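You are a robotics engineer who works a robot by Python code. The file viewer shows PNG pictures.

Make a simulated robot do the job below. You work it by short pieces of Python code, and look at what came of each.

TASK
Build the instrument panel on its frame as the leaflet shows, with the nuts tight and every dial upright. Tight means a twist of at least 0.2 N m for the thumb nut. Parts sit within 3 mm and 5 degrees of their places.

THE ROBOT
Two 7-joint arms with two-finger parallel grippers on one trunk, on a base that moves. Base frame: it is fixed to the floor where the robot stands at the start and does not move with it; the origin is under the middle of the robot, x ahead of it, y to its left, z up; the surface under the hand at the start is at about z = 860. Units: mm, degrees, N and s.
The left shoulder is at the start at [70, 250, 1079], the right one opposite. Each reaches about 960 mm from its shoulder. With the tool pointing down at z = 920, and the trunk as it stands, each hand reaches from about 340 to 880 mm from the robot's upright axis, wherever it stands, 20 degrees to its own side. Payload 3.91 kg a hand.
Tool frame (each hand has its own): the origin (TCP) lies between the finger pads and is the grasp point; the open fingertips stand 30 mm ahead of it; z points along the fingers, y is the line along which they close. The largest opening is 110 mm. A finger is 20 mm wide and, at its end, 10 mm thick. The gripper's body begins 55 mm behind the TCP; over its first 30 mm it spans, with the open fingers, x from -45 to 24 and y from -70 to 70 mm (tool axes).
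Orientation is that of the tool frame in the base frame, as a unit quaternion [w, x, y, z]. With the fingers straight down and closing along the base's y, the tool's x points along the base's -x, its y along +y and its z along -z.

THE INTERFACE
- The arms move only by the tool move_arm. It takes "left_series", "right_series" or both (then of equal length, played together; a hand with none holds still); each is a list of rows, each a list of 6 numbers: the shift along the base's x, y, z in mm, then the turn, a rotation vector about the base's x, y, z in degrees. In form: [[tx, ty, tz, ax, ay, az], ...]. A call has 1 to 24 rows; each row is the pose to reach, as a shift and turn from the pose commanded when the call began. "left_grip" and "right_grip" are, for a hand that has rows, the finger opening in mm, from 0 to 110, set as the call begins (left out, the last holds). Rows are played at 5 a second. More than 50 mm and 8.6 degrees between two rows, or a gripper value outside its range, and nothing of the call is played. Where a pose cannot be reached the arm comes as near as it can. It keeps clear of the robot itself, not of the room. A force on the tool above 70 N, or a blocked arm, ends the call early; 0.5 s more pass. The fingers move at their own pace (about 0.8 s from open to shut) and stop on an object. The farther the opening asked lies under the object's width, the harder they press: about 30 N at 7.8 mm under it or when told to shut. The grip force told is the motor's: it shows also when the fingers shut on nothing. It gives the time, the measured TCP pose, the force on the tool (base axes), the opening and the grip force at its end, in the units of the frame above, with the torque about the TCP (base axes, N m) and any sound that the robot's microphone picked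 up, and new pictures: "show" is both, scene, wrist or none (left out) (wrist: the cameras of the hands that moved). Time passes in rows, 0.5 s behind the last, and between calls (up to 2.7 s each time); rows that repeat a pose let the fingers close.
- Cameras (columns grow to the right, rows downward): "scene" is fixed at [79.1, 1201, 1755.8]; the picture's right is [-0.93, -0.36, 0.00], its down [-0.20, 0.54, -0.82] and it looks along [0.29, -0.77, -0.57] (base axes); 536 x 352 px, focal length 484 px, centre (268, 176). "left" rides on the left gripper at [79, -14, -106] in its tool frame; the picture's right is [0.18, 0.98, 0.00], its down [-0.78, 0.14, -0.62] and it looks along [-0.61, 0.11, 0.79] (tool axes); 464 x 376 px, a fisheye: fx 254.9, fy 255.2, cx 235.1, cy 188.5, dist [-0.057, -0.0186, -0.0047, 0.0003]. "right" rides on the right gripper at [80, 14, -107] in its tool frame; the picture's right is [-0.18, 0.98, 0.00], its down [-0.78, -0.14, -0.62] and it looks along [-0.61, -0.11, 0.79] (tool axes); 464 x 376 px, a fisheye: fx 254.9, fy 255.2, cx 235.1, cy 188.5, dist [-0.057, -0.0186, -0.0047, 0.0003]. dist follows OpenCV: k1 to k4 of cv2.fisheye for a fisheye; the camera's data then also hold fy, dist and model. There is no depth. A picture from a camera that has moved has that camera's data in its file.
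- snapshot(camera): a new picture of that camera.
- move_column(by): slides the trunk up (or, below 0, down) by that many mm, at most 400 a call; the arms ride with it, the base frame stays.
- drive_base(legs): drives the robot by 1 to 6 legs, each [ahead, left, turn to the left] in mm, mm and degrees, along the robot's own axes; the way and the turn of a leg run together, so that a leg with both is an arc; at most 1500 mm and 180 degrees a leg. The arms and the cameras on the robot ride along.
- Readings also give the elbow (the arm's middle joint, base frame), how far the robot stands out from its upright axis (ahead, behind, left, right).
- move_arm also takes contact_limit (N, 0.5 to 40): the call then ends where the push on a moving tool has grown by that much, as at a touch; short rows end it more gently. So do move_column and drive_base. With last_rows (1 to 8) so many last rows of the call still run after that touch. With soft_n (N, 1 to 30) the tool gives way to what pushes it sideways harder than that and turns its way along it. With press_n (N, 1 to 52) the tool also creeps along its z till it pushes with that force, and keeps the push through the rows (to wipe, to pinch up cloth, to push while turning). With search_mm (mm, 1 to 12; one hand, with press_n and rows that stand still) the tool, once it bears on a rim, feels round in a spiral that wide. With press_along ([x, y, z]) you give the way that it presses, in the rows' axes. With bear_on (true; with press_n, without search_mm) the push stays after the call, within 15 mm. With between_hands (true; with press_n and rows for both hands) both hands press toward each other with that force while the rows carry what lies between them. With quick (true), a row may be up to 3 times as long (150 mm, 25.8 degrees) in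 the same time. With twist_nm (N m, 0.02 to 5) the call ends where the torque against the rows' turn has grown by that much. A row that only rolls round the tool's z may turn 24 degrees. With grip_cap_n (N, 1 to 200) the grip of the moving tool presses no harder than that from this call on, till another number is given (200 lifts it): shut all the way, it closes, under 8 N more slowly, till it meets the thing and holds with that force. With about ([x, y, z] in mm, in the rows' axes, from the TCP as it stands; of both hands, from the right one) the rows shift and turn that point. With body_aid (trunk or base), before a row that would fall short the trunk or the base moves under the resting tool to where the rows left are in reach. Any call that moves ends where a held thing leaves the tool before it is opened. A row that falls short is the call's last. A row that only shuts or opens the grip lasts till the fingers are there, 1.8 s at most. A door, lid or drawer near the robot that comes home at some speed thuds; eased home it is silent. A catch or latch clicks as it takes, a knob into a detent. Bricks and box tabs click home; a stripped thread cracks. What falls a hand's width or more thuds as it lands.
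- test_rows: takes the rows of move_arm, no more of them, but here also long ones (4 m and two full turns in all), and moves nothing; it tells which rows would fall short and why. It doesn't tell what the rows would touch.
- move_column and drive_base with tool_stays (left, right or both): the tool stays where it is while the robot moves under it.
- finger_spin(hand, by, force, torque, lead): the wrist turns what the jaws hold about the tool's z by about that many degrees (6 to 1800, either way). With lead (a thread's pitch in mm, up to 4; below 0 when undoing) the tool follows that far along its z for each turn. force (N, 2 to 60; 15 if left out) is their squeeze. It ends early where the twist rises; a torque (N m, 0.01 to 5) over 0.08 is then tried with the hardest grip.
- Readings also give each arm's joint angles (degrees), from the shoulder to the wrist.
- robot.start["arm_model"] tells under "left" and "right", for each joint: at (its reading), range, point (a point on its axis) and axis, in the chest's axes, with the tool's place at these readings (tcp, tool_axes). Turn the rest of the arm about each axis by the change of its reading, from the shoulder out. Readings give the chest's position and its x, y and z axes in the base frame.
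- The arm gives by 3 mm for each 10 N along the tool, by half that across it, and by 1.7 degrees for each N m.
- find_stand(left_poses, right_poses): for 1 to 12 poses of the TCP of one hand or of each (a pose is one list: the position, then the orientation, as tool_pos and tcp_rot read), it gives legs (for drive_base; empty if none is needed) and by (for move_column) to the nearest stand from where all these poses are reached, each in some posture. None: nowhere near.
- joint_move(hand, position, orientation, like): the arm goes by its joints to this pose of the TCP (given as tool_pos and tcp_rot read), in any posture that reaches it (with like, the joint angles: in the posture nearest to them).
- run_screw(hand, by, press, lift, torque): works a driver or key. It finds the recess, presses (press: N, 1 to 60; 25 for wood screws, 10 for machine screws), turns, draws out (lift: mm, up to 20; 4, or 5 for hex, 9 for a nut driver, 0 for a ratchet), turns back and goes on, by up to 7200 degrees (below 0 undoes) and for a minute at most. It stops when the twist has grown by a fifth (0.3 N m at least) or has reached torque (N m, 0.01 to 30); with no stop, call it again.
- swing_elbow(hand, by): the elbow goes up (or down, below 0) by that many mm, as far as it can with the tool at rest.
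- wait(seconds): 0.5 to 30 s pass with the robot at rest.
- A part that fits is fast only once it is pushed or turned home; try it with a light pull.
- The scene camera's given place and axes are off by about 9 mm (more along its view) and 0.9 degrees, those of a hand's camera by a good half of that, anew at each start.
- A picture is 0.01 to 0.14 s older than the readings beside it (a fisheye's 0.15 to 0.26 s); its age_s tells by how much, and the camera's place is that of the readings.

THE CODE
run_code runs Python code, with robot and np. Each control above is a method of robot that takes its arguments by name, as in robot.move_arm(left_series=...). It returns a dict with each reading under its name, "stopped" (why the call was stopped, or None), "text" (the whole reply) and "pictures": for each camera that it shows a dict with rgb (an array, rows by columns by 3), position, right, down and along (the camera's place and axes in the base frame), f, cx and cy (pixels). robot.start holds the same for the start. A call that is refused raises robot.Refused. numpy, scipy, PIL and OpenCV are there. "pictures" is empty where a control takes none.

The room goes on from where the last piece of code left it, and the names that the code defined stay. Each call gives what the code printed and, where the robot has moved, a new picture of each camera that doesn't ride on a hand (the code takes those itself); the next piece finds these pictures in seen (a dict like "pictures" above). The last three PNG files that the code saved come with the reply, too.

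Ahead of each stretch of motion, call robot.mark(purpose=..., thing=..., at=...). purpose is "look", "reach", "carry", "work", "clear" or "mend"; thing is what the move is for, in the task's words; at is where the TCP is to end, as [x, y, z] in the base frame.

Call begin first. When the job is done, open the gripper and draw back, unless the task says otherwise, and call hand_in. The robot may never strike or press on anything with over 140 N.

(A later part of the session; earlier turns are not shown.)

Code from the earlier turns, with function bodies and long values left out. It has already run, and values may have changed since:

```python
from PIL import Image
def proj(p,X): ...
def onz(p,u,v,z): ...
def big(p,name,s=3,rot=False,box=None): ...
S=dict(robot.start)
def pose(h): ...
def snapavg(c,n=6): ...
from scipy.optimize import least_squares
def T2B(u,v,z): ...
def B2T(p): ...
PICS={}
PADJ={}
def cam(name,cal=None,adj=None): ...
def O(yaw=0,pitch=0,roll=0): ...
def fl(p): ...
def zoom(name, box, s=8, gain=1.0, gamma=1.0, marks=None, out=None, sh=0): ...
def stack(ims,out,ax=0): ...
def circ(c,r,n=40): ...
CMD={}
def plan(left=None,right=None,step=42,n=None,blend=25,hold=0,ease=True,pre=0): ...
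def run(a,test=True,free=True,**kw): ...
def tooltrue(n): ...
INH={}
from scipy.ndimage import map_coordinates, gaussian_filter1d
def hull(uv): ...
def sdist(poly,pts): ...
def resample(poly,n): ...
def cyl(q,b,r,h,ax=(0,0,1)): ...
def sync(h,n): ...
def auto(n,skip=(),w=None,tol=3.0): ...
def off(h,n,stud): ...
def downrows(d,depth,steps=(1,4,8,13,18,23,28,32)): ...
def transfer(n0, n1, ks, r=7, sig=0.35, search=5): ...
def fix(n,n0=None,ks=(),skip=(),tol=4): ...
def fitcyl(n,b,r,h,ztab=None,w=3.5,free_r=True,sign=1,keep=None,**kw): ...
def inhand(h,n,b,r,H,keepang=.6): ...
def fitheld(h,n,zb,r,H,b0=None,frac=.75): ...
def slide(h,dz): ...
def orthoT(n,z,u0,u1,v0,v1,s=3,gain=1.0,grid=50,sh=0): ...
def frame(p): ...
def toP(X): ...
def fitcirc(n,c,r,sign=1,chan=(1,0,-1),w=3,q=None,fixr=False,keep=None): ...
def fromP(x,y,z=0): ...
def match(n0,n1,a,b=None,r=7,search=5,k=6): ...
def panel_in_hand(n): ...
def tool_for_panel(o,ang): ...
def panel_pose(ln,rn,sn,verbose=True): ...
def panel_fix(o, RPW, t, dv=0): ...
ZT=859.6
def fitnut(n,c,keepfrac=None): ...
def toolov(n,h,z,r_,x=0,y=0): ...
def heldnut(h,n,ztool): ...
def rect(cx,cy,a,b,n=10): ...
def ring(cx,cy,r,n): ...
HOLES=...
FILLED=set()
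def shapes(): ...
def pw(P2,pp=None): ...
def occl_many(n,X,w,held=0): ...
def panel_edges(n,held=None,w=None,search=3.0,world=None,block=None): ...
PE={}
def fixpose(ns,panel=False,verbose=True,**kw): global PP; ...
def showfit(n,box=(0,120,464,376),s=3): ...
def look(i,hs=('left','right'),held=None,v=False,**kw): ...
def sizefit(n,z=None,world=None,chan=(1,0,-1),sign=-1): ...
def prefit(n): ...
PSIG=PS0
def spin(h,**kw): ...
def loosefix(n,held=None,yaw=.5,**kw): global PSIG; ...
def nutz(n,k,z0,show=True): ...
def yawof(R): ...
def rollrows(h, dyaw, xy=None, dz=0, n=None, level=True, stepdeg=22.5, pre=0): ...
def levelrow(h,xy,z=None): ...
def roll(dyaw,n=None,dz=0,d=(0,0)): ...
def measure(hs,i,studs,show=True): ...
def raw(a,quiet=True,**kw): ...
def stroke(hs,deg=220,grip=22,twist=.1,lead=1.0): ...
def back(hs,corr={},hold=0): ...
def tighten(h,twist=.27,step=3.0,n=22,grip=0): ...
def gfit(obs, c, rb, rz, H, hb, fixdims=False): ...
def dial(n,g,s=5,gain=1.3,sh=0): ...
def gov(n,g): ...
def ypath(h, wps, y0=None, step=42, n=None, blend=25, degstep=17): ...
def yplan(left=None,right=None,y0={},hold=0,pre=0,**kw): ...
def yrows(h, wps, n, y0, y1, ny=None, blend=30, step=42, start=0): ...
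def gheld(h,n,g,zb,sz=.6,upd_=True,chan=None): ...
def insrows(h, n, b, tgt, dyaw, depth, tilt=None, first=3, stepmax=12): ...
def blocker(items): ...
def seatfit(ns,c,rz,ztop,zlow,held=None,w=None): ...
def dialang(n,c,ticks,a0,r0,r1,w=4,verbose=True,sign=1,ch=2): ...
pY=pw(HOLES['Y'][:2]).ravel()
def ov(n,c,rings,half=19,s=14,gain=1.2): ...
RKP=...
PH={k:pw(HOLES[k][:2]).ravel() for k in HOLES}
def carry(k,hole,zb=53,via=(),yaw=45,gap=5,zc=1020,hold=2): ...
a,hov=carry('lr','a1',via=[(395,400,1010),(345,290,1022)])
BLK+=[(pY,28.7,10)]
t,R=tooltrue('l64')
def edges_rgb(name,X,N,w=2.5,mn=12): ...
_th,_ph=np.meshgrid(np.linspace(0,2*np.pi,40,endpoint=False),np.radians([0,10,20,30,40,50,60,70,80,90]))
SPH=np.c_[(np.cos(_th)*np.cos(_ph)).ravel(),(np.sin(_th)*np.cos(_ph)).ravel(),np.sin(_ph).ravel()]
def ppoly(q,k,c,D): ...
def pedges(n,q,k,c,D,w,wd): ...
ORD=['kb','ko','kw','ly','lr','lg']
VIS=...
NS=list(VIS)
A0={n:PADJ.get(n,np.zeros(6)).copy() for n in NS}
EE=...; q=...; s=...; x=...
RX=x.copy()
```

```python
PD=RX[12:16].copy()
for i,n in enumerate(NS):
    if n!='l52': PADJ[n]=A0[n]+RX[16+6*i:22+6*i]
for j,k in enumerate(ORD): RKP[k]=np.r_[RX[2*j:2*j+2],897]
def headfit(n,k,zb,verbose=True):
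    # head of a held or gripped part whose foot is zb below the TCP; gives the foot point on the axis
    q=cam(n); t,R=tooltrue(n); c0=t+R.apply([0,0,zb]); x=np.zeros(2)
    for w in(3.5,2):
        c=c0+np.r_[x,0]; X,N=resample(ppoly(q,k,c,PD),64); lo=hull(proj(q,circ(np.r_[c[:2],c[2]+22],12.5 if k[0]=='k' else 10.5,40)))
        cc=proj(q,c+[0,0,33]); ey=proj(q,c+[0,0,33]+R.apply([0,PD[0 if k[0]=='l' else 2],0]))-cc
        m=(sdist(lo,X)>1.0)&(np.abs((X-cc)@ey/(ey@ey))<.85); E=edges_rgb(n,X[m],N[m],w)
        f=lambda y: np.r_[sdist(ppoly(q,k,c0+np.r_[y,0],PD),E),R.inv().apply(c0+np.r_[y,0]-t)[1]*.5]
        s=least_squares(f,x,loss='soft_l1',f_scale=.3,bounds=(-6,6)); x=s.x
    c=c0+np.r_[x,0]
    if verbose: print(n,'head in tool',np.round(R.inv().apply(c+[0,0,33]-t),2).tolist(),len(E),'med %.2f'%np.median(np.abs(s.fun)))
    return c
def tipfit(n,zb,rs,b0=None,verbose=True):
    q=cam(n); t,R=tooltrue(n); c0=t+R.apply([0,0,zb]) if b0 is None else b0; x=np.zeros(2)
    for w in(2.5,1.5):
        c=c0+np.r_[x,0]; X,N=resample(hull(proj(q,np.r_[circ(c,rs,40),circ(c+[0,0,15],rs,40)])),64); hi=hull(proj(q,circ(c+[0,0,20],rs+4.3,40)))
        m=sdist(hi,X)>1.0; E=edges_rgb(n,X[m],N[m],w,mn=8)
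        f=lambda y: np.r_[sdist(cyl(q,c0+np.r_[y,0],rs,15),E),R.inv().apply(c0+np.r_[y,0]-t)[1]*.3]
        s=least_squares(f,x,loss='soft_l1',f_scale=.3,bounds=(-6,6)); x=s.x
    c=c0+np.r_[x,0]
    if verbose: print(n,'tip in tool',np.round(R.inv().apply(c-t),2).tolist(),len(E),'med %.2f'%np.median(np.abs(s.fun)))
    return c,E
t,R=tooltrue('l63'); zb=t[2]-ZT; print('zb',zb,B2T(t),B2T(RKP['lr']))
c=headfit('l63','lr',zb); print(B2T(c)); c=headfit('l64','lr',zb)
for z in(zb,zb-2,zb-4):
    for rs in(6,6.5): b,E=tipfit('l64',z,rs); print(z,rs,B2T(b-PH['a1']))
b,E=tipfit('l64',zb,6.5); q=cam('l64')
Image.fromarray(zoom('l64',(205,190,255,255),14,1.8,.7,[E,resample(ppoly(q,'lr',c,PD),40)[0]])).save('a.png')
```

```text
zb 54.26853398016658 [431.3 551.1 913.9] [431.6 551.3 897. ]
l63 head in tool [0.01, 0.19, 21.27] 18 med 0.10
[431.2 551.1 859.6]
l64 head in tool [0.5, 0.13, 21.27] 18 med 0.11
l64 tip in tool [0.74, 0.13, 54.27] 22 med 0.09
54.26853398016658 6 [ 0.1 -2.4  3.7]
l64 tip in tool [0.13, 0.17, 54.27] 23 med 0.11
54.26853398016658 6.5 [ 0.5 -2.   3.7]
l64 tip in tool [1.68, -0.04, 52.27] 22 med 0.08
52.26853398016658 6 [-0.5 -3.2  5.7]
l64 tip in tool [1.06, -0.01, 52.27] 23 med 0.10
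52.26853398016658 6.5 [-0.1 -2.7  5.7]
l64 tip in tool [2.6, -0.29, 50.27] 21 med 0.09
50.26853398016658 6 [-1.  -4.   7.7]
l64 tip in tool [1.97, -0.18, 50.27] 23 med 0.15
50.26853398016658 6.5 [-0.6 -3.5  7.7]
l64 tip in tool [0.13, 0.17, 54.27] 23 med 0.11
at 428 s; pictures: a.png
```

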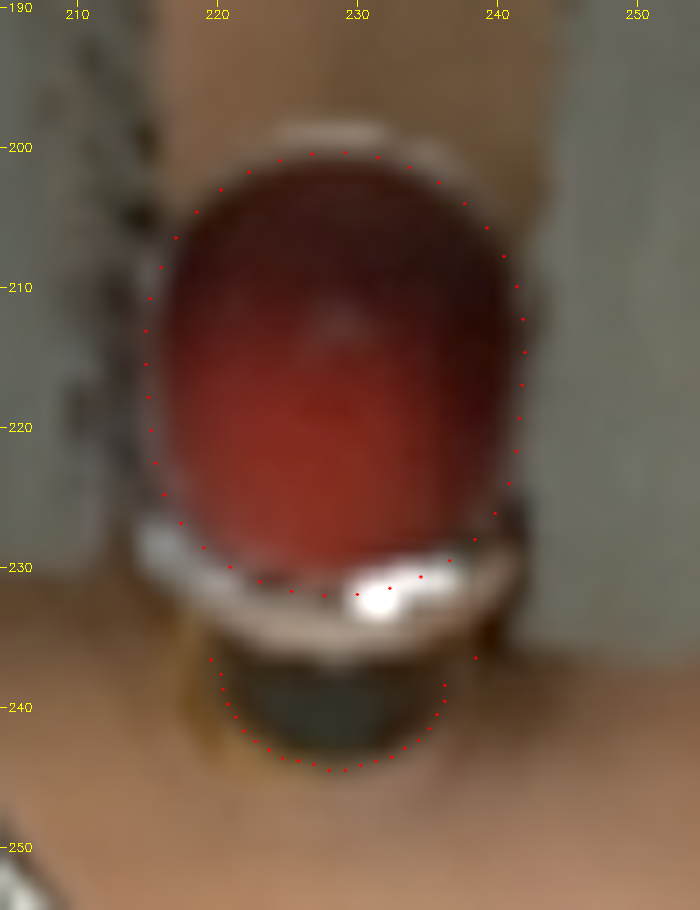

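```python
t,R=tooltrue('l64'); INH['left']=(R.inv().apply(b-t),np.array([0,0,-1.]))
rows=insrows('left','l64',b,PH['a1'],0.0,3.7+19.5+5,first=1.8,stepmax=8); rows[0][2]=-.5
print(rows)
r=raw(dict(left_series=rows),quiet=False,contact_limit=12)
PICS['l65']=snapavg('left')
loosefix('l65',held=(10.5,12,36),block=blocker(BLK))
t,R=tooltrue('l65'); print('tcp-hole',B2T(t-PH['a1'])); c=headfit('l65','lr',54.27); print('foot-hole',B2T(c-PH['a1']))
q=cam('l65'); Image.fromarray(zoom('l65',(180,180,280,280),10,1.8,.7,[proj(q,circ(PH['a1'],10,24))])).save('a.png')
```

```text
shift [-0.4  1.9  0. ] turn [0.08, 0.03, 0.0]
[[0.09936212241427711, 1.9384789531731457, -0.5, 0.07991997663482922, 0.03414213464045413, 2.1532844858414568e-05], [0.09936212241427711, 1.9384789531731457, -1.8, 0.07991997663482922, 0.03414213464045413, 2.1532844858414568e-05], [0.09936212241427711, 1.9384789531731457, -4.8, 0.07991997663482922, 0.03414213464045413, 2.1532844858414568e-05], [0.09936212241427711, 1.9384789531731457, -8.16, 0.07991997663482922, 0.03414213464045413, 2.1532844858414568e-05], [0.09936212241427711, 1.9384789531731457, -13.872, 0.07991997663482922, 0.03414213464045413, 2.1532844858414568e-05], [0.09936212241427711, 1.9384789531731457, -21.872, 0.07991997663482922, 0.03414213464045413, 2.1532844858414568e-05], [0.09936212241427711, 1.9384789531731457, -28.2, 0.07991997663482922, 0.03414213464045413, 2.1532844858414568e-05]]
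t 430.2 stopped: stopped in row 7 (left hand): the force on the tool changed by as much as was asked; the commanded pose now lies on the row's line, as far along as the tool got
  left T [289.5 211.  974.5] z [0.0, 0.0, -1.0] yaw 45.0 F [-0.7 -1.   1.9] Tq [-0.01, 0.02, -0.04] w 19.0 g 30.0 J [41, 44, -103, 138, -149, 87, -36]
  !! ['heard: snap', "stopped in row 7 (left hand): the force on the tool changed by as much as was asked; the commanded pose now lies on the row's line, as far along as the tool got"]
l65 edges 96 [] adj [-2.37, -0.74, 1.13, -0.2, -0.06, 0.13, -0.25, 0.01]
median res 0.29 PP [0.27, -0.98, 0.02, 939.49]
tcp-hole [-0.2  0.2 33.5]
l65 head in tool [0.56, -0.39, 21.27] 14 med 0.20
foot-hole [ -0.3  -0.6 -20.7]
at 430 s; pictures: scene, a.png
```

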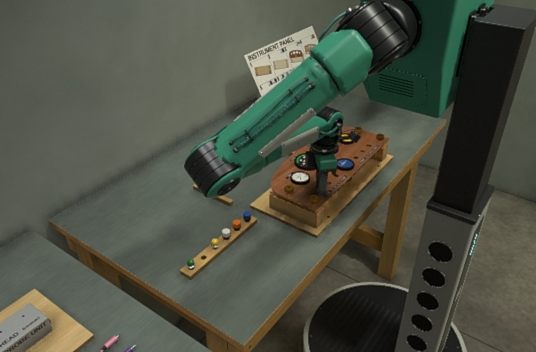

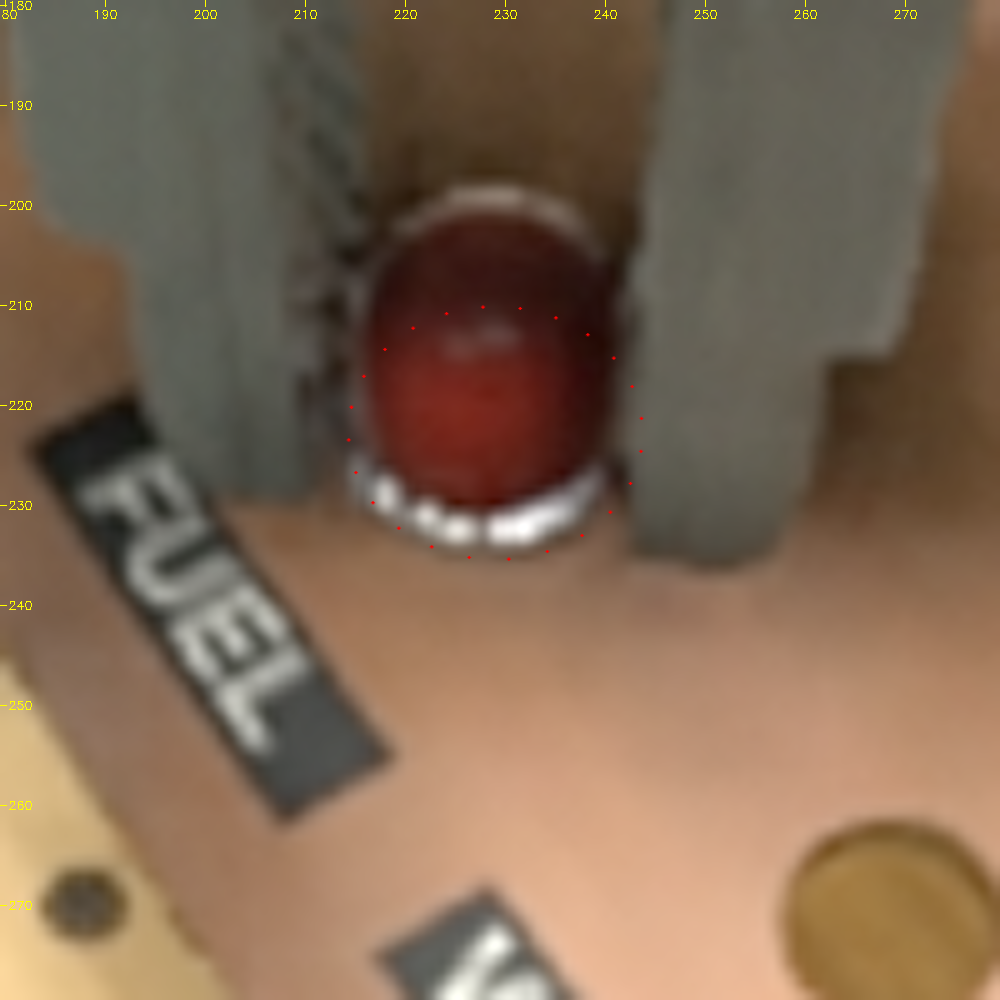

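```python
FILLED.add('a1'); BLK+=[(PH['a1'],10,21)]
NM=dict(lr='red lamp',ly='yellow lamp',lg='green lamp',kb='blue knob',kw='white knob',ko='orange knob')
def fetch(k,last,n,via,zg=913.6,w=33,yaw=45):
    robot.mark(purpose='clear',thing=NM[last],at=fl(pose('left')[0]+[0,0,35]))
    r=raw(dict(left_series=[[0.]*6]),quiet=True,left_grip=w)
    p0=pose('left')[0]; y0=yawof(CMD['left'][1]); CMD['left']=(p0,O(y0)); g=np.r_[RKP[k][:2],zg]
    a=plan(left=[(np.r_[p0[:2],1012],O(y0))]+[(T2B(*v),O(yaw)) for v in via]+[(np.r_[g[:2],965],O(yaw)),(g,O(yaw))],step=44,blend=22,hold=1)
    print(len(a['left_series']),[(B2T(p0+r_[:3]).round().tolist()) for r_ in a['left_series']])
    robot.mark(purpose='reach',thing=NM[k],at=fl(g))
    r=run(a); PICS[n]=snapavg('left')
    t,R=tooltrue(n); c=headfit(n,k,t[2]-ZT); print('part-tcp',B2T(c-t),'part',B2T(c),'known',B2T(RKP[k])); return c-t
d=fetch('ly','lr','l66',[(345,290,1012),(395,400,995)])
stack([ov('l66',RKP['ly'],[(8.7,892),(10,883)],45,8)],'a.png',1)
```

```text
12 [[290.0, 213.0, 996.0], [309.0, 240.0, 1012.0], [333.0, 273.0, 1012.0], [353.0, 308.0, 1009.0], [370.0, 345.0, 1004.0], [387.0, 382.0, 998.0], [401.0, 419.0, 990.0], [414.0, 456.0, 979.0], [426.0, 493.0, 968.0], [430.0, 506.0, 932.0], [430.0, 506.0, 914.0], [430.0, 506.0, 914.0]]
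t 434.3 stopped: None
  left T [430.3 506.2 914.9] z [-0.003, 0.001, -1.0] yaw 45.1 F [-0.8 -0.  -0.2] Tq [-0.01, 0.02, -0.02] w 33.1 g 0.1 J [50, 76, -100, 111, -122, 50, -88]
    left meas-cmd [-0.1 -0.1  1.3] [0.04, 0.16, 0.13]
l66 head in tool [0.92, -0.69, 21.84] 18 med 0.26
part-tcp [ -0.2  -1.2 -54.8] part [431.2 505.1 859.6] known [430.4 506.4 897. ]
at 434 s; pictures: scene, a.png
```

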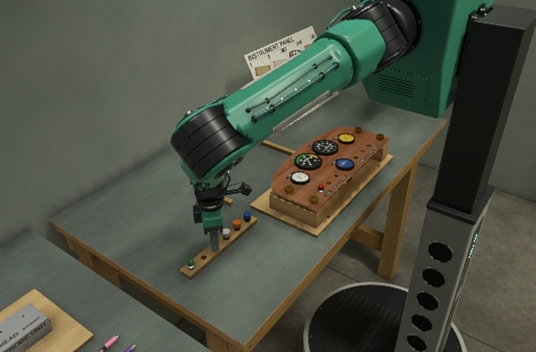

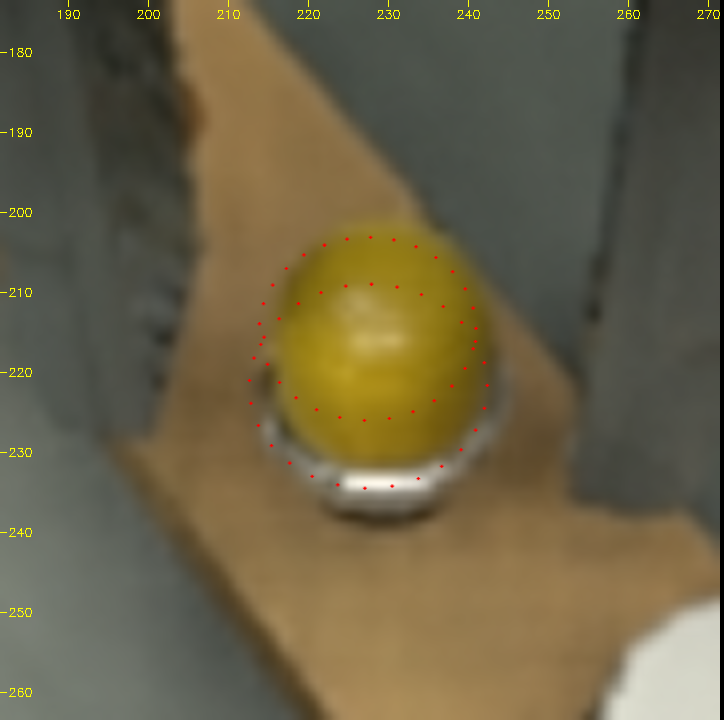

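```python
def gripit(k,n,d,dz=0):
    r=raw(dict(left_series=[fl([d[0],d[1],dz,0,0,0])]),quiet=False,left_grip=8)
    PICS[n]=snapavg('left'); t,R=tooltrue(n); zb=t[2]-ZT; c=headfit(n,k,zb); print('zb %.1f'%zb); return zb
def overhole(k,hole,n,zb,rs=6.5):
    PICS[n]=snapavg('left'); loosefix(n,held=(12.5,12,zb),block=blocker(BLK))
    t,R=tooltrue(n); c=headfit(n,k,zb); b,E=tipfit(n,zb,rs,b0=c); INH['left']=(R.inv().apply(b-t),np.array([0,0,-1.]))
    print('tcp-hole',B2T(t-PH[hole]),'tilt',B2T(R.apply([0,0,1]))[:2]*57.3,'tip-hole',B2T(b-PH[hole]),'head-hole',B2T(c-PH[hole])); q=cam(n)
    stack([zoom(n,(200,190,260,260),11,1.8,.7,[E,proj(q,circ(PH[hole],HOLES[hole][2],16))]),zoom(n,(100,150,400,376),3,1.3,.9,[proj(q,pw(PE[n][:,:2]))])],'a.png',1)
    return b
zb=gripit('ly','l67',d*.6,-.6)
assert 17<S['left_width']<21
a,hov=carry('ly','a2',zb=zb,via=[(400,390,1010),(348,270,1024)],gap=4.5,zc=1022)
robot.mark(purpose='carry',thing='yellow lamp',at=fl(np.r_[PH['a2'][:2],974]))
r=run(a); b=overhole('ly','a2','l68',zb)
```

```text
t 434.9 stopped: None
  left T [429.9 506.  914.5] z [-0.003, 0.001, -1.0] yaw 45.1 F [-0.3  0.4  0.4] Tq [-0.02, 0.01, 0.05] w 19.0 g 29.8 J [50, 76, -100, 111, -122, 50, -88]
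l67 head in tool [0.58, -0.1, 21.73] 18 med 0.16
zb 54.7
15 [[430.0, 506.0, 922.0], [430.0, 506.0, 937.0], [427.0, 494.0, 974.0], [418.0, 458.0, 988.0], [408.0, 421.0, 1000.0], [397.0, 384.0, 1010.0], [381.0, 347.0, 1015.0], [366.0, 311.0, 1019.0], [349.0, 274.0, 1023.0], [330.0, 239.0, 1023.0], [310.0, 204.0, 1021.0], [291.0, 171.0, 1014.0], [288.0, 167.0, 999.0], [288.0, 167.0, 999.0], [288.0, 167.0, 999.0]]
t 439.1 stopped: None
  left T [288.4 166.6 998.8] z [-0.004, 0.002, -1.0] yaw 45.0 F [ 0.3 -0.3  0.4] Tq [-0.01, 0.01, -0.06] w 19.0 g 29.6 J [42, 36, -102, 138, -145, 94, -30]
    left meas-cmd [0.3 0.  0.1] [0.14, 0.21, 0.02]
l68 edges 84 [] adj [-1.77, -0.24, 0.94, -0.13, 0.04, 0.22, -0.2, -0.02]
median res 0.25 PP [0.27, -0.98, 0.02, 939.49]
l68 head in tool [1.2, 0.24, 21.73] 14 med 0.06
l68 tip in tool [0.68, 0.1, 54.73] 23 med 0.26
tcp-hole [-0.3 -1.9 59.8] tilt [-0.1 -0.1] tip-hole [-1.  -2.4  5.1] head-hole [-1.4 -2.6  5.1]
at 439 s; pictures: scene, a.png
```

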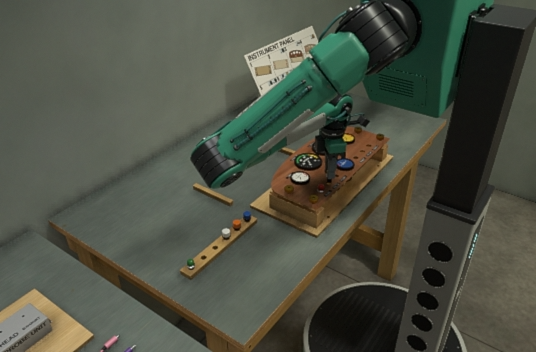

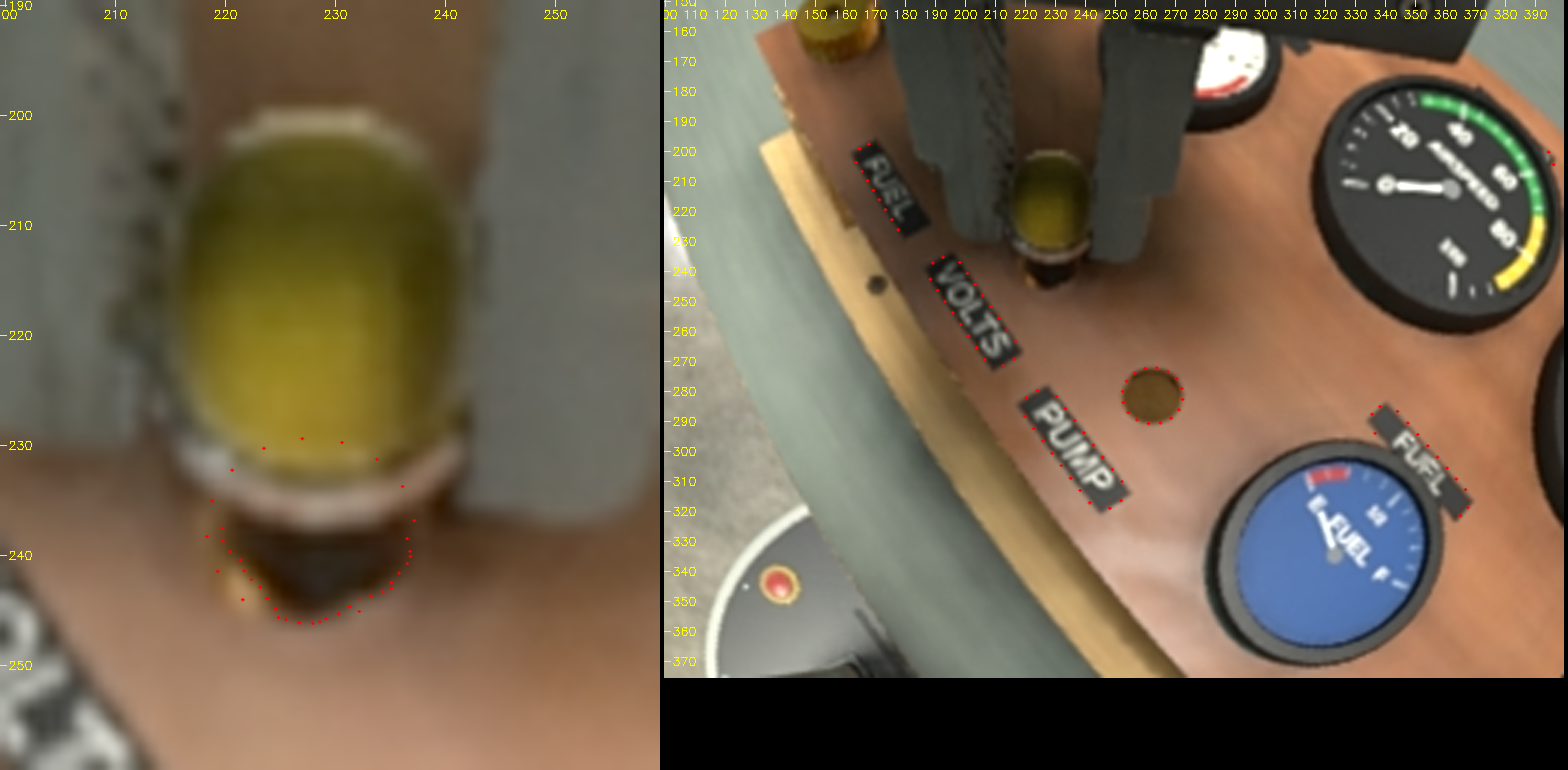

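```python
def pushin(k,hole,n,n2,b,zb,L=20.3):
    gap=b[2]-939.5
    rows=insrows('left',n,b,PH[hole],0.0,gap+L+5,first=max(1.2,gap-2),stepmax=8); rows[0][2]=-.6
    r=raw(dict(left_series=rows),quiet=False,contact_limit=12)
    PICS[n2]=snapavg('left'); loosefix(n2,held=(12.5,12,36),block=blocker(BLK))
    t,R=tooltrue(n2); print('tcp-hole',B2T(t-PH[hole])); c=headfit(n2,k,zb); print('foot-hole',B2T(c-PH[hole]))
    q=cam(n2); Image.fromarray(zoom(n2,(180,180,280,280),7,1.6,.75,[proj(q,circ(PH[hole],10 if k[0]=='l' else 11.5,24))])).save('a.png')
    return r
r=pushin('ly','a2','l68','l69',b,zb)
```

```text
shift [0.9 2.3 0. ] turn [0.05, -0.09, -0.0]
t 441.4 stopped: stopped in row 7 (left hand): the force on the tool changed by as much as was asked; the commanded pose now lies on the row's line, as far along as the tool got
  left T [287.1 167.9 973.4] z [0.001, 0.005, -1.0] yaw 45.0 F [-1.8 -0.3  2.9] Tq [-0.04, 0.06, 0.01] w 19.0 g 30.3 J [41, 36, -103, 135, -147, 92, -31]
  !! ['heard: snap', "stopped in row 7 (left hand): the force on the tool changed by as much as was asked; the commanded pose now lies on the row's line, as far along as the tool got"]
l69 edges 72 [] adj [-1.85, -0.62, 1.32, -0.24, -0.02, 0.1, -0.17, -0.05]
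median res 0.29 PP [0.27, -0.98, 0.02, 939.49]
tcp-hole [-0.4 -0.2 35.2]
l69 head in tool [-6.59, -0.72, 21.74] 1 med 0.25
foot-hole [  4.8   4.  -19.5]
at 441 s; pictures: scene, a.png
```

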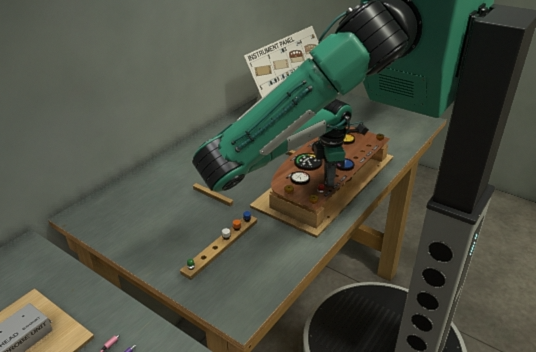

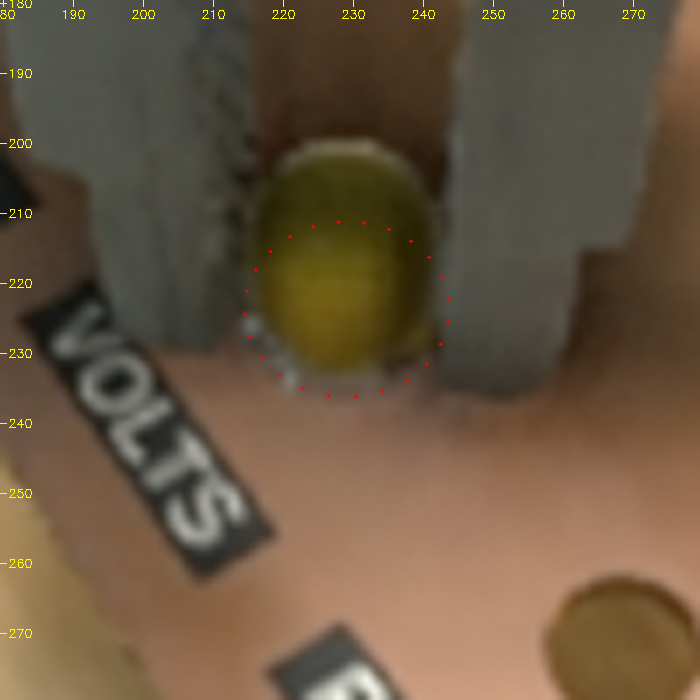

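```python
FILLED.add('a2'); BLK+=[(PH['a2'],10,21)]
d=fetch('lg','ly','l70',[(345,270,1012),(400,430,995)])
stack([ov('l70',RKP['lg'],[(8.7,892),(10,883)],45,8)],'a.png',1)
```

```text
15 [[289.0, 169.0, 999.0], [306.0, 200.0, 1012.0], [326.0, 235.0, 1012.0], [345.0, 271.0, 1011.0], [359.0, 309.0, 1008.0], [372.0, 348.0, 1004.0], [385.0, 386.0, 1000.0], [398.0, 425.0, 995.0], [407.0, 464.0, 989.0], [414.0, 503.0, 982.0], [422.0, 542.0, 975.0], [429.0, 582.0, 967.0], [432.0, 596.0, 932.0], [432.0, 596.0, 914.0], [432.0, 596.0, 914.0]]
t 446.3 stopped: None
  left T [433.3 596.  914.7] z [0.001, 0.005, -1.0] yaw 45.0 F [ 0.7  0.7 -0.2] Tq [0.01, -0.02, 0.01] w 33.2 g 0.1 J [50, 81, -100, 102, -111, 44, -105]
    left meas-cmd [ 1.2 -0.1  1.1] [0.31, -0.08, 0.02]
l70 head in tool [1.33, -2.02, 20.78] 8 med 0.70
part-tcp [  0.5  -2.3 -53.8] part [434.2 593.2 859.6] known [432.1 596.1 897. ]
at 446 s; pictures: scene, a.png
```

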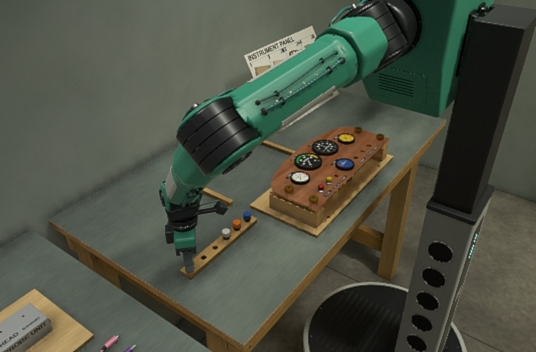

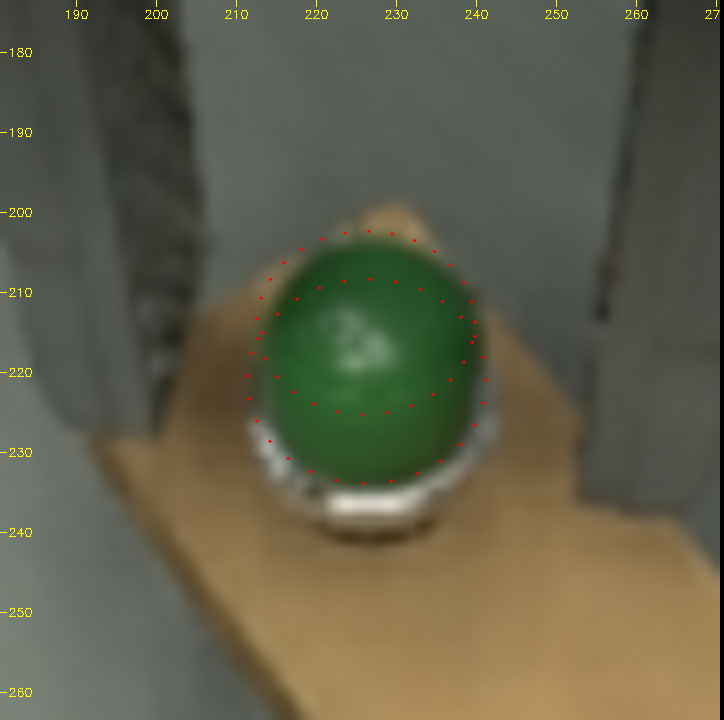

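```python
def headfit(n,k,zb,verbose=True):
    q=cam(n); t,R=tooltrue(n); c0=t+R.apply([0,0,zb]); f32=PICS[n]['f32']
    def pts(c):
        X,N=resample(ppoly(q,k,c,PD),64); lo=hull(proj(q,circ(np.r_[c[:2],c[2]+22],12.5 if k[0]=='k' else 10.5,40)))
        cc=proj(q,c+[0,0,33]); ey=proj(q,c+[0,0,33]+R.apply([0,PD[0 if k[0]=='l' else 2],0]))-cc
        return X,N,(sdist(lo,X)>1.0)&(np.abs((X-cc)@ey/(ey@ey))<(.85 if S['left_width']<25 else 1.1))
    smp=lambda P: np.stack([map_coordinates(f32[...,c],[P[:,1],P[:,0]],order=1) for c in range(3)],1)
    chroma=lambda v: v/(v.sum(1,keepdims=True)+20)
    best=(-1,None)
    for dx in np.arange(-3,3.1,.75):
        for dy in np.arange(-2.25,2.3,.75):
            c=c0+R.apply([dx,dy,0]); X,N,m=pts(c); a_,b_=smp(X+1.2*N),smp(X-1.2*N)
            sc=np.linalg.norm(chroma(a_)-chroma(b_),axis=1).mean()+.1*np.abs(np.log((a_.sum(1)+20)/(b_.sum(1)+20))).mean()
            if sc>best[0]: best=(sc,(c-c0)[:2])
    x=best[1]; xc=x.copy()
    for w in(2,1.5):
        X,N,m=pts(c0+np.r_[x,0]); E=edges_rgb(n,X[m],N[m],w,mn=8)
        f=lambda y: np.r_[sdist(ppoly(q,k,c0+np.r_[y,0],PD),E) if len(E) else [],(y-xc)*.5]
        s=least_squares(f,x,loss='soft_l1',f_scale=.3,bounds=(-7,7)); x=s.x
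    c=c0+np.r_[x,0]
    if verbose: print(n,'head in tool',np.round(R.inv().apply(c+[0,0,33]-t),2).tolist(),len(E),'med %.2f'%np.median(np.abs(s.fun)))
    return c
t,R=tooltrue('l70'); c=headfit('l70','lg',t[2]-ZT+.7); print(B2T(c-t))
zb=gripit('lg','l71',T2B(-1.4,-.3,0),-1.0)
assert 17<S['left_width']<21
def carry(k,hole,zb=53,via=(),yaw=45,gap=5,zc=1020,hold=2,off=(.3,1.5)):
    p0=CMD['left'][0]; hov=np.r_[(PH[hole]+T2B(*off,0))[:2],939.5+gap+zb]
    W=[(p0+[0,0,60],O(yawof(CMD['left'][1])))]+[(T2B(*v),O(yaw)) for v in via]+[(np.r_[hov[:2],zc-2],O(yaw)),(hov,O(yaw))]
    a=plan(left=W,step=44,blend=28,hold=hold)
    a['left_series']=[[0,0,9.,0,0,0]]+a['left_series'] if a['left_series'][0][2]>20 else a['left_series']
    print(len(a['left_series']),[(B2T(p0+r_[:3]).round().tolist()) for r_ in a['left_series']])
    return a,hov
a,hov=carry('lg','a3',zb=zb,via=[(405,440,1008),(355,250,1025)],gap=4.5,zc=1023)
robot.mark(purpose='carry',thing='green lamp',at=fl(np.r_[PH['a3'][:2],974]))
r=run(a); b=overhole('lg','a3','l72',zb)
```

```text
l70 head in tool [2.83, 0.5, 21.49] 29 med 0.12
[ -2.4  -1.5 -54.5]
t 447.2 stopped: None
  left T [431.4 596.9 913.2] z [0.001, 0.005, -1.0] yaw 45.0 F [0.1 0.5 1.2] Tq [0.01, -0.02, 0.0] w 19.1 g 29.9 J [50, 81, -100, 102, -112, 44, -105]
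l71 head in tool [2.24, 0.22, 20.61] 18 med 0.08
zb 53.6
17 [[431.0, 596.0, 922.0], [431.0, 596.0, 939.0], [428.0, 578.0, 976.0], [421.0, 536.0, 986.0], [414.0, 494.0, 996.0], [407.0, 452.0, 1005.0], [397.0, 410.0, 1011.0], [386.0, 368.0, 1014.0], [375.0, 326.0, 1018.0], [364.0, 284.0, 1022.0], [350.0, 243.0, 1024.0], [331.0, 204.0, 1024.0], [310.0, 166.0, 1022.0], [290.0, 129.0, 1015.0], [288.0, 124.0, 998.0], [288.0, 124.0, 998.0], [288.0, 124.0, 998.0]]
t 450.6 stopped: None
  left T [288.8 124.9 996.9] z [0.0, 0.0, -1.0] yaw 45.0 F [ 0.7 -0.1  0.4] Tq [0.01, -0.01, 0.0] w 19.1 g 29.9 J [43, 28, -102, 135, -143, 97, -27]
    left meas-cmd [ 0.8  0.8 -0.7] [0.0, -0.0, 0.02]
l72 edges 90 [] adj [-2.33, -1.17, 2.24, -0.08, -0.07, -0.0, -0.29, 0.41]
median res 0.21 PP [0.27, -0.98, 0.02, 939.49]
l72 head in tool [3.02, 0.11, 20.62] 18 med 0.09
l72 tip in tool [2.55, 0.05, 53.62] 22 med 0.19
tcp-hole [ 0.2 -0.2 58.3] tilt [ 0.1 -0.2] tip-hole [-1.5 -2.2  4.7] head-hole [-2.  -2.4  4.7]
at 451 s; pictures: scene, a.png
```

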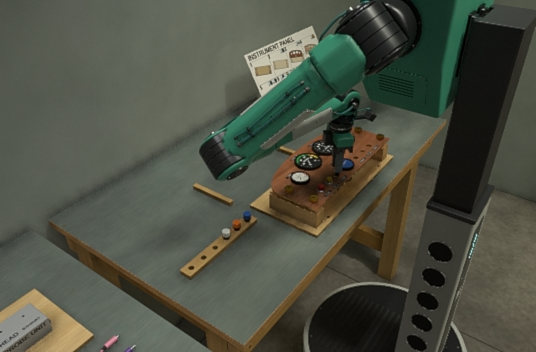

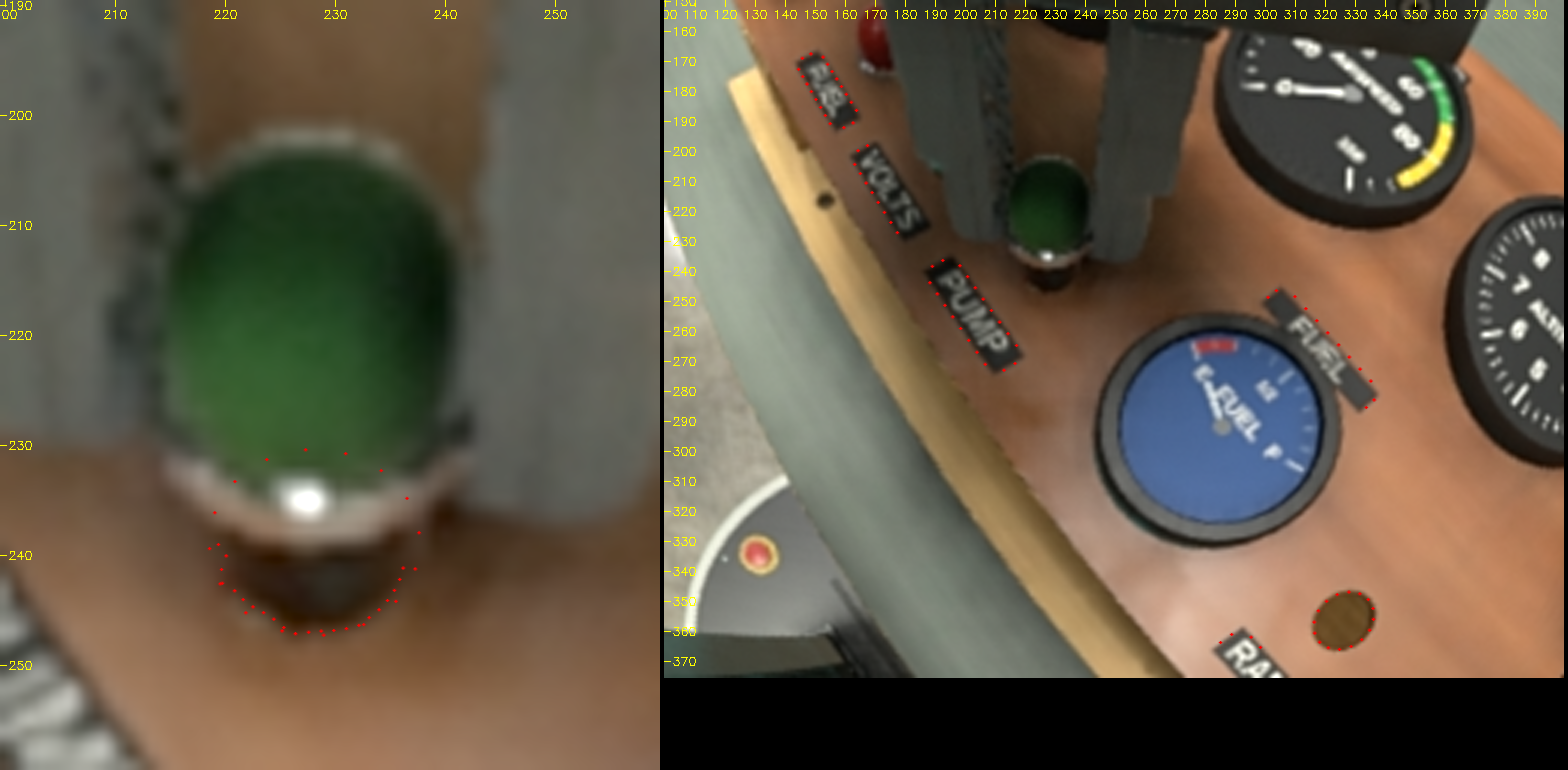

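```python
zb=54.2; b,E=tipfit('l72',zb,6.5,b0=b-[0,0,.6]); t,R=tooltrue('l72'); INH['left']=(R.inv().apply(b-t),np.array([0,0,-1.])); print(B2T(b-PH['a3']))
r=pushin('lg','a3','l72','l73',b,zb)
```

```text
l72 tip in tool [2.27, 0.11, 54.22] 22 med 0.16
[-1.3 -2.   4.1]
shift [1.4 1.8 0. ] turn [0.15, 0.05, 0.0]
t 453.1 stopped: stopped in row 7 (left hand): the force on the tool changed by as much as was asked; the commanded pose now lies on the row's line, as far along as the tool got
  left T [291.2 124.3 973.4] z [0.0, 0.0, -1.0] yaw 45.0 F [-0.8 -0.2  2.4] Tq [0.04, 0.04, 0.01] w 19.1 g 30.5 J [42, 28, -104, 132, -145, 93, -28]
  !! ['heard: snap', "stopped in row 7 (left hand): the force on the tool changed by as much as was asked; the commanded pose now lies on the row's line, as far along as the tool got"]
l73 edges 66 [] adj [-1.08, -0.77, 0.87, -0.18, -0.18, 0.06, -0.32, 0.51]
median res 0.28 PP [0.27, -0.98, 0.02, 939.49]
tcp-hole [ 1.3  1.7 33.4]
l73 head in tool [1.36, 1.43, 21.19] 16 med 0.39
foot-hole [ -0.6   1.6 -20.8]
at 453 s; pictures: scene, a.png
```

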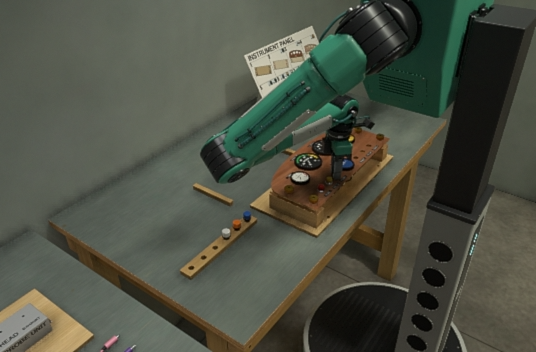

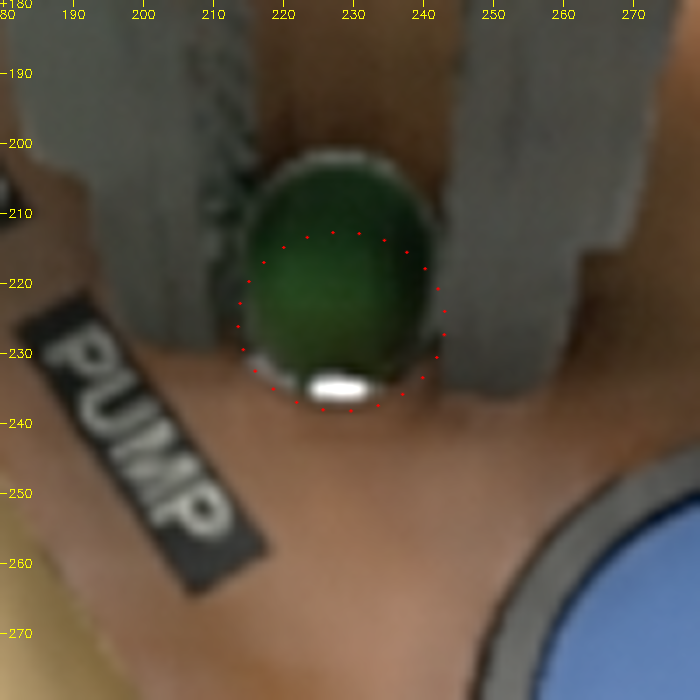

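```python
FILLED.add('a3'); BLK+=[(PH['a3'],10,21)]
d=fetch('kb','lg','l74',[(365,260,1010)],zg=914.3,w=35)
stack([ov('l74',RKP['kb'],[(10.2,897.6),(11.5,882)],45,8)],'a.png',1)
```

```text
11 [[291.0, 128.0, 997.0], [307.0, 156.0, 1012.0], [326.0, 191.0, 1011.0], [346.0, 226.0, 1011.0], [366.0, 261.0, 1008.0], [385.0, 295.0, 996.0], [404.0, 327.0, 983.0], [423.0, 360.0, 968.0], [429.0, 371.0, 932.0], [429.0, 371.0, 914.0], [429.0, 371.0, 914.0]]
t 456.8 stopped: None
  left T [428.7 372.5 914.1] z [0.0, 0.0, -1.0] yaw 45.0 F [-0.1 -0.4  0.7] Tq [-0.01, -0.01, 0.0] w 35.2 g 0.0 J [50, 63, -101, 118, -132, 61, -67]
    left meas-cmd [-0.5  1.5 -0.2] [0.0, 0.0, 0.02]
l74 head in tool [2.13, -0.51, 20.98] 30 med 0.13
part-tcp [ -1.1  -1.8 -54. ] part [429.2 370.1 859.6] known [429.2 371.  897. ]
at 457 s; pictures: scene, a.png
```

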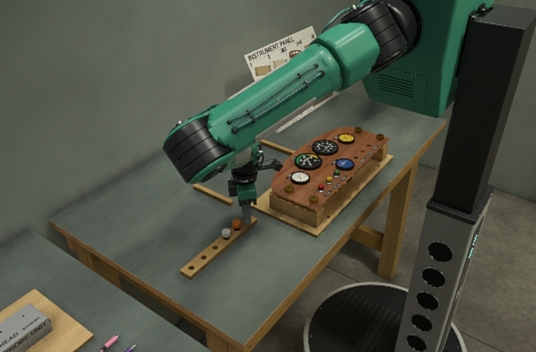

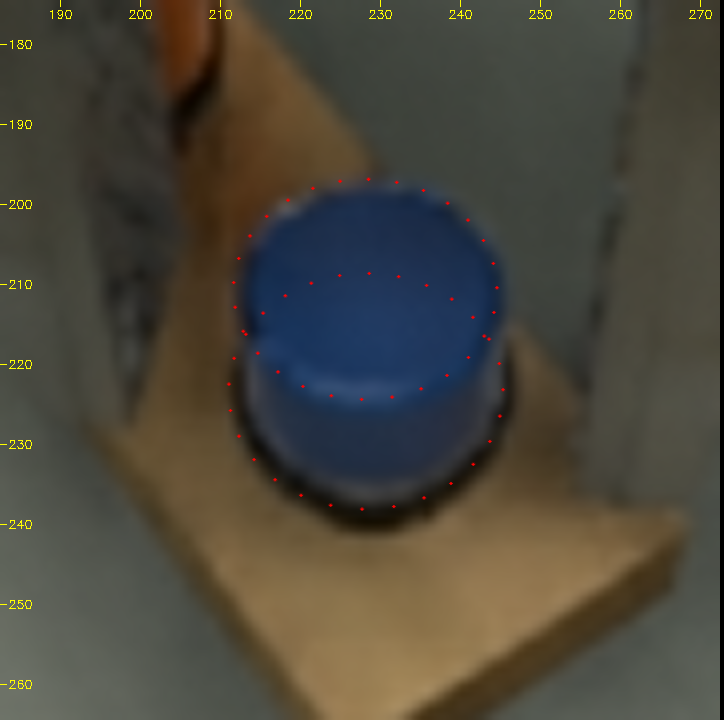

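```python
zb=gripit('kb','l75',d*.8,0)
assert 19<S['left_width']<25
zb+=.4
a,hov=carry('kb','a4',zb=zb,via=[(395,280,1020),(340,120,1024)],gap=4.5,zc=1022)
robot.mark(purpose='carry',thing='blue knob',at=fl(np.r_[PH['a4'][:2],974]))
r=run(a); b=overhole('kb','a4','l76',zb,rs=7.0)
```

```text
t 457.6 stopped: None
  left T [427.2 370.5 913.8] z [-0.003, 0.001, -1.0] yaw 45.0 F [-0.5  0.9  0.3] Tq [0.03, 0.03, -0.01] w 22.4 g 30.5 J [50, 63, -101, 118, -132, 61, -67]
l75 head in tool [0.65, 0.05, 20.7] 17 med 0.09
zb 53.7
15 [[428.0, 370.0, 923.0], [428.0, 370.0, 940.0], [423.0, 357.0, 979.0], [410.0, 322.0, 999.0], [397.0, 285.0, 1015.0], [383.0, 245.0, 1021.0], [369.0, 205.0, 1022.0], [355.0, 165.0, 1023.0], [341.0, 125.0, 1024.0], [324.0, 86.0, 1023.0], [307.0, 47.0, 1021.0], [289.0, 9.0, 1015.0], [287.0, 4.0, 998.0], [287.0, 4.0, 998.0], [287.0, 4.0, 998.0]]
t 461.0 stopped: None
  left T [286.4   3.2 996.6] z [-0.004, 0.002, -1.0] yaw 45.0 F [0.  0.3 0. ] Tq [0.01, -0.01, 0.03] w 22.4 g 30.1 J [47, 7, -104, 121, -136, 98, -19]
    left meas-cmd [-0.6 -0.8 -1.5] [0.14, 0.21, 0.02]
l76 edges 98 [] adj [-1.28, -0.1, -0.06, -0.18, -0.19, -0.04, -0.25, 0.64]
median res 0.10 PP [0.27, -0.98, 0.02, 939.49]
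l76 head in tool [0.03, 0.74, 21.09] 17 med 0.25
l76 tip in tool [0.62, -0.11, 54.1] 23 med 0.11
tcp-hole [-0.6  0.7 58. ] tilt [ 0.1 -0. ] tip-hole [-0.8  0.2  3.9] head-hole [-1.1  1.2  3.9]
at 461 s; pictures: scene, a.png
```

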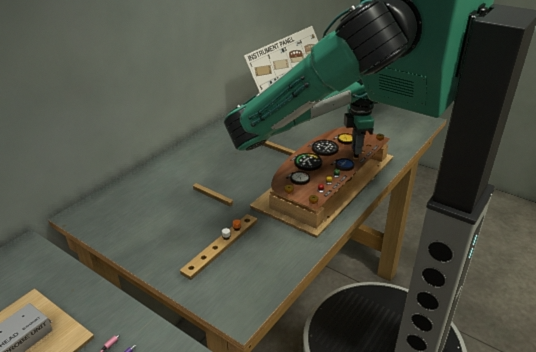

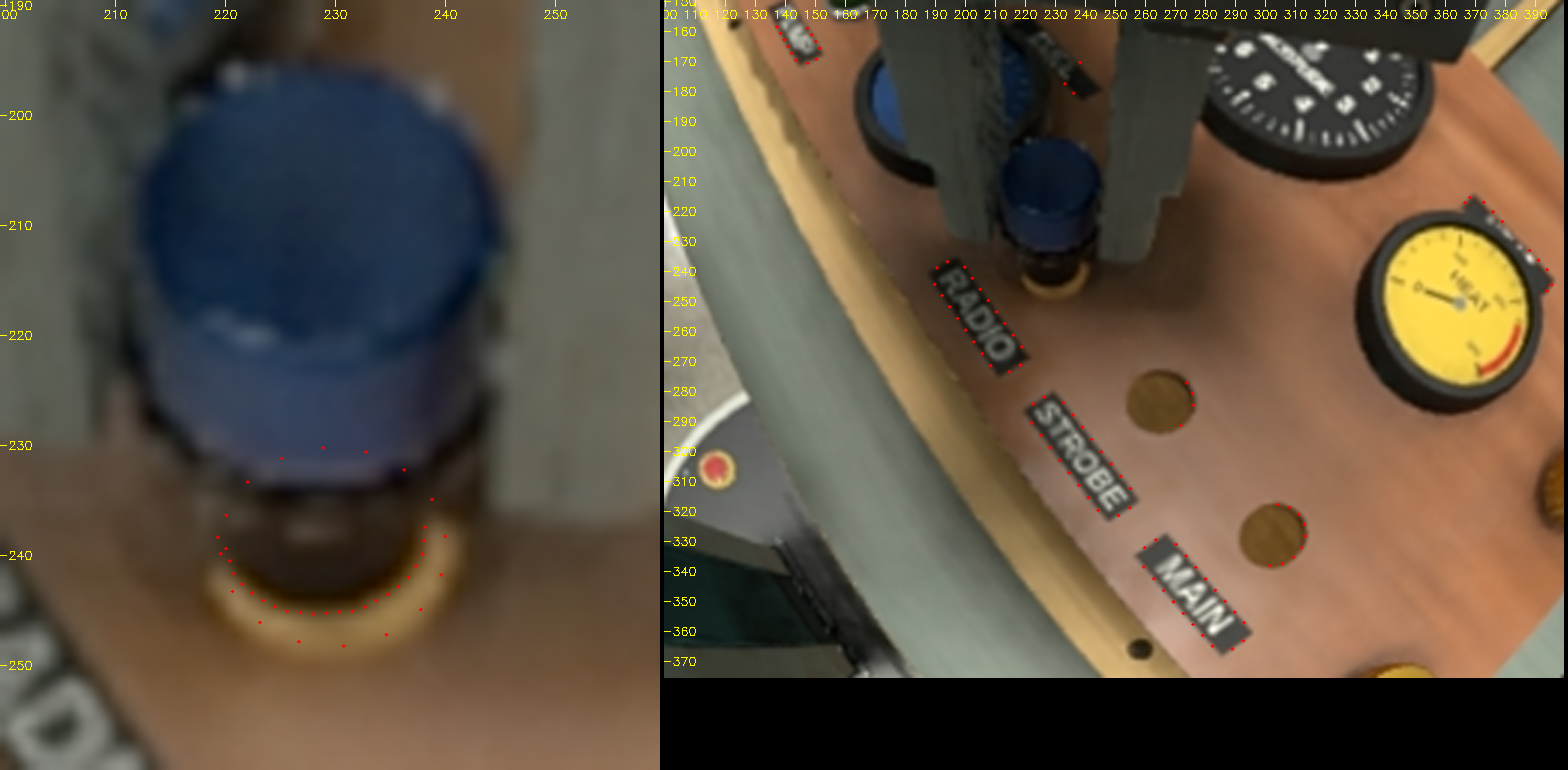

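```python
r=pushin('kb','a4','l76','l77',b,zb)
```

```text
shift [ 0.9 -0.2  0. ] turn [0.03, 0.08, -0.0]
t 463.4 stopped: stopped in row 7 (left hand): the force on the tool changed by as much as was asked; the commanded pose now lies on the row's line, as far along as the tool got
  left T [287.2   3.7 973.2] z [-0.003, 0.001, -1.0] yaw 45.0 F [ 0.1  0.9 -0.4] Tq [-0.02, 0.03, 0.01] w 22.4 g 29.9 J [46, 8, -106, 119, -138, 95, -20]
  !! ['heard: snap', "stopped in row 7 (left hand): the force on the tool changed by as much as was asked; the commanded pose now lies on the row's line, as far along as the tool got"]
l77 edges 67 [] adj [-2.05, -0.62, -0.07, -0.05, -0.06, -0.05, -0.21, 0.75]
median res 0.18 PP [0.27, -0.98, 0.02, 939.49]
tcp-hole [-0.4  0.  33.9]
l77 head in tool [0.14, -0.06, 21.1] 17 med 0.09
foot-hole [ -0.4  -0.1 -20.2]
at 463 s; pictures: scene, a.png
```

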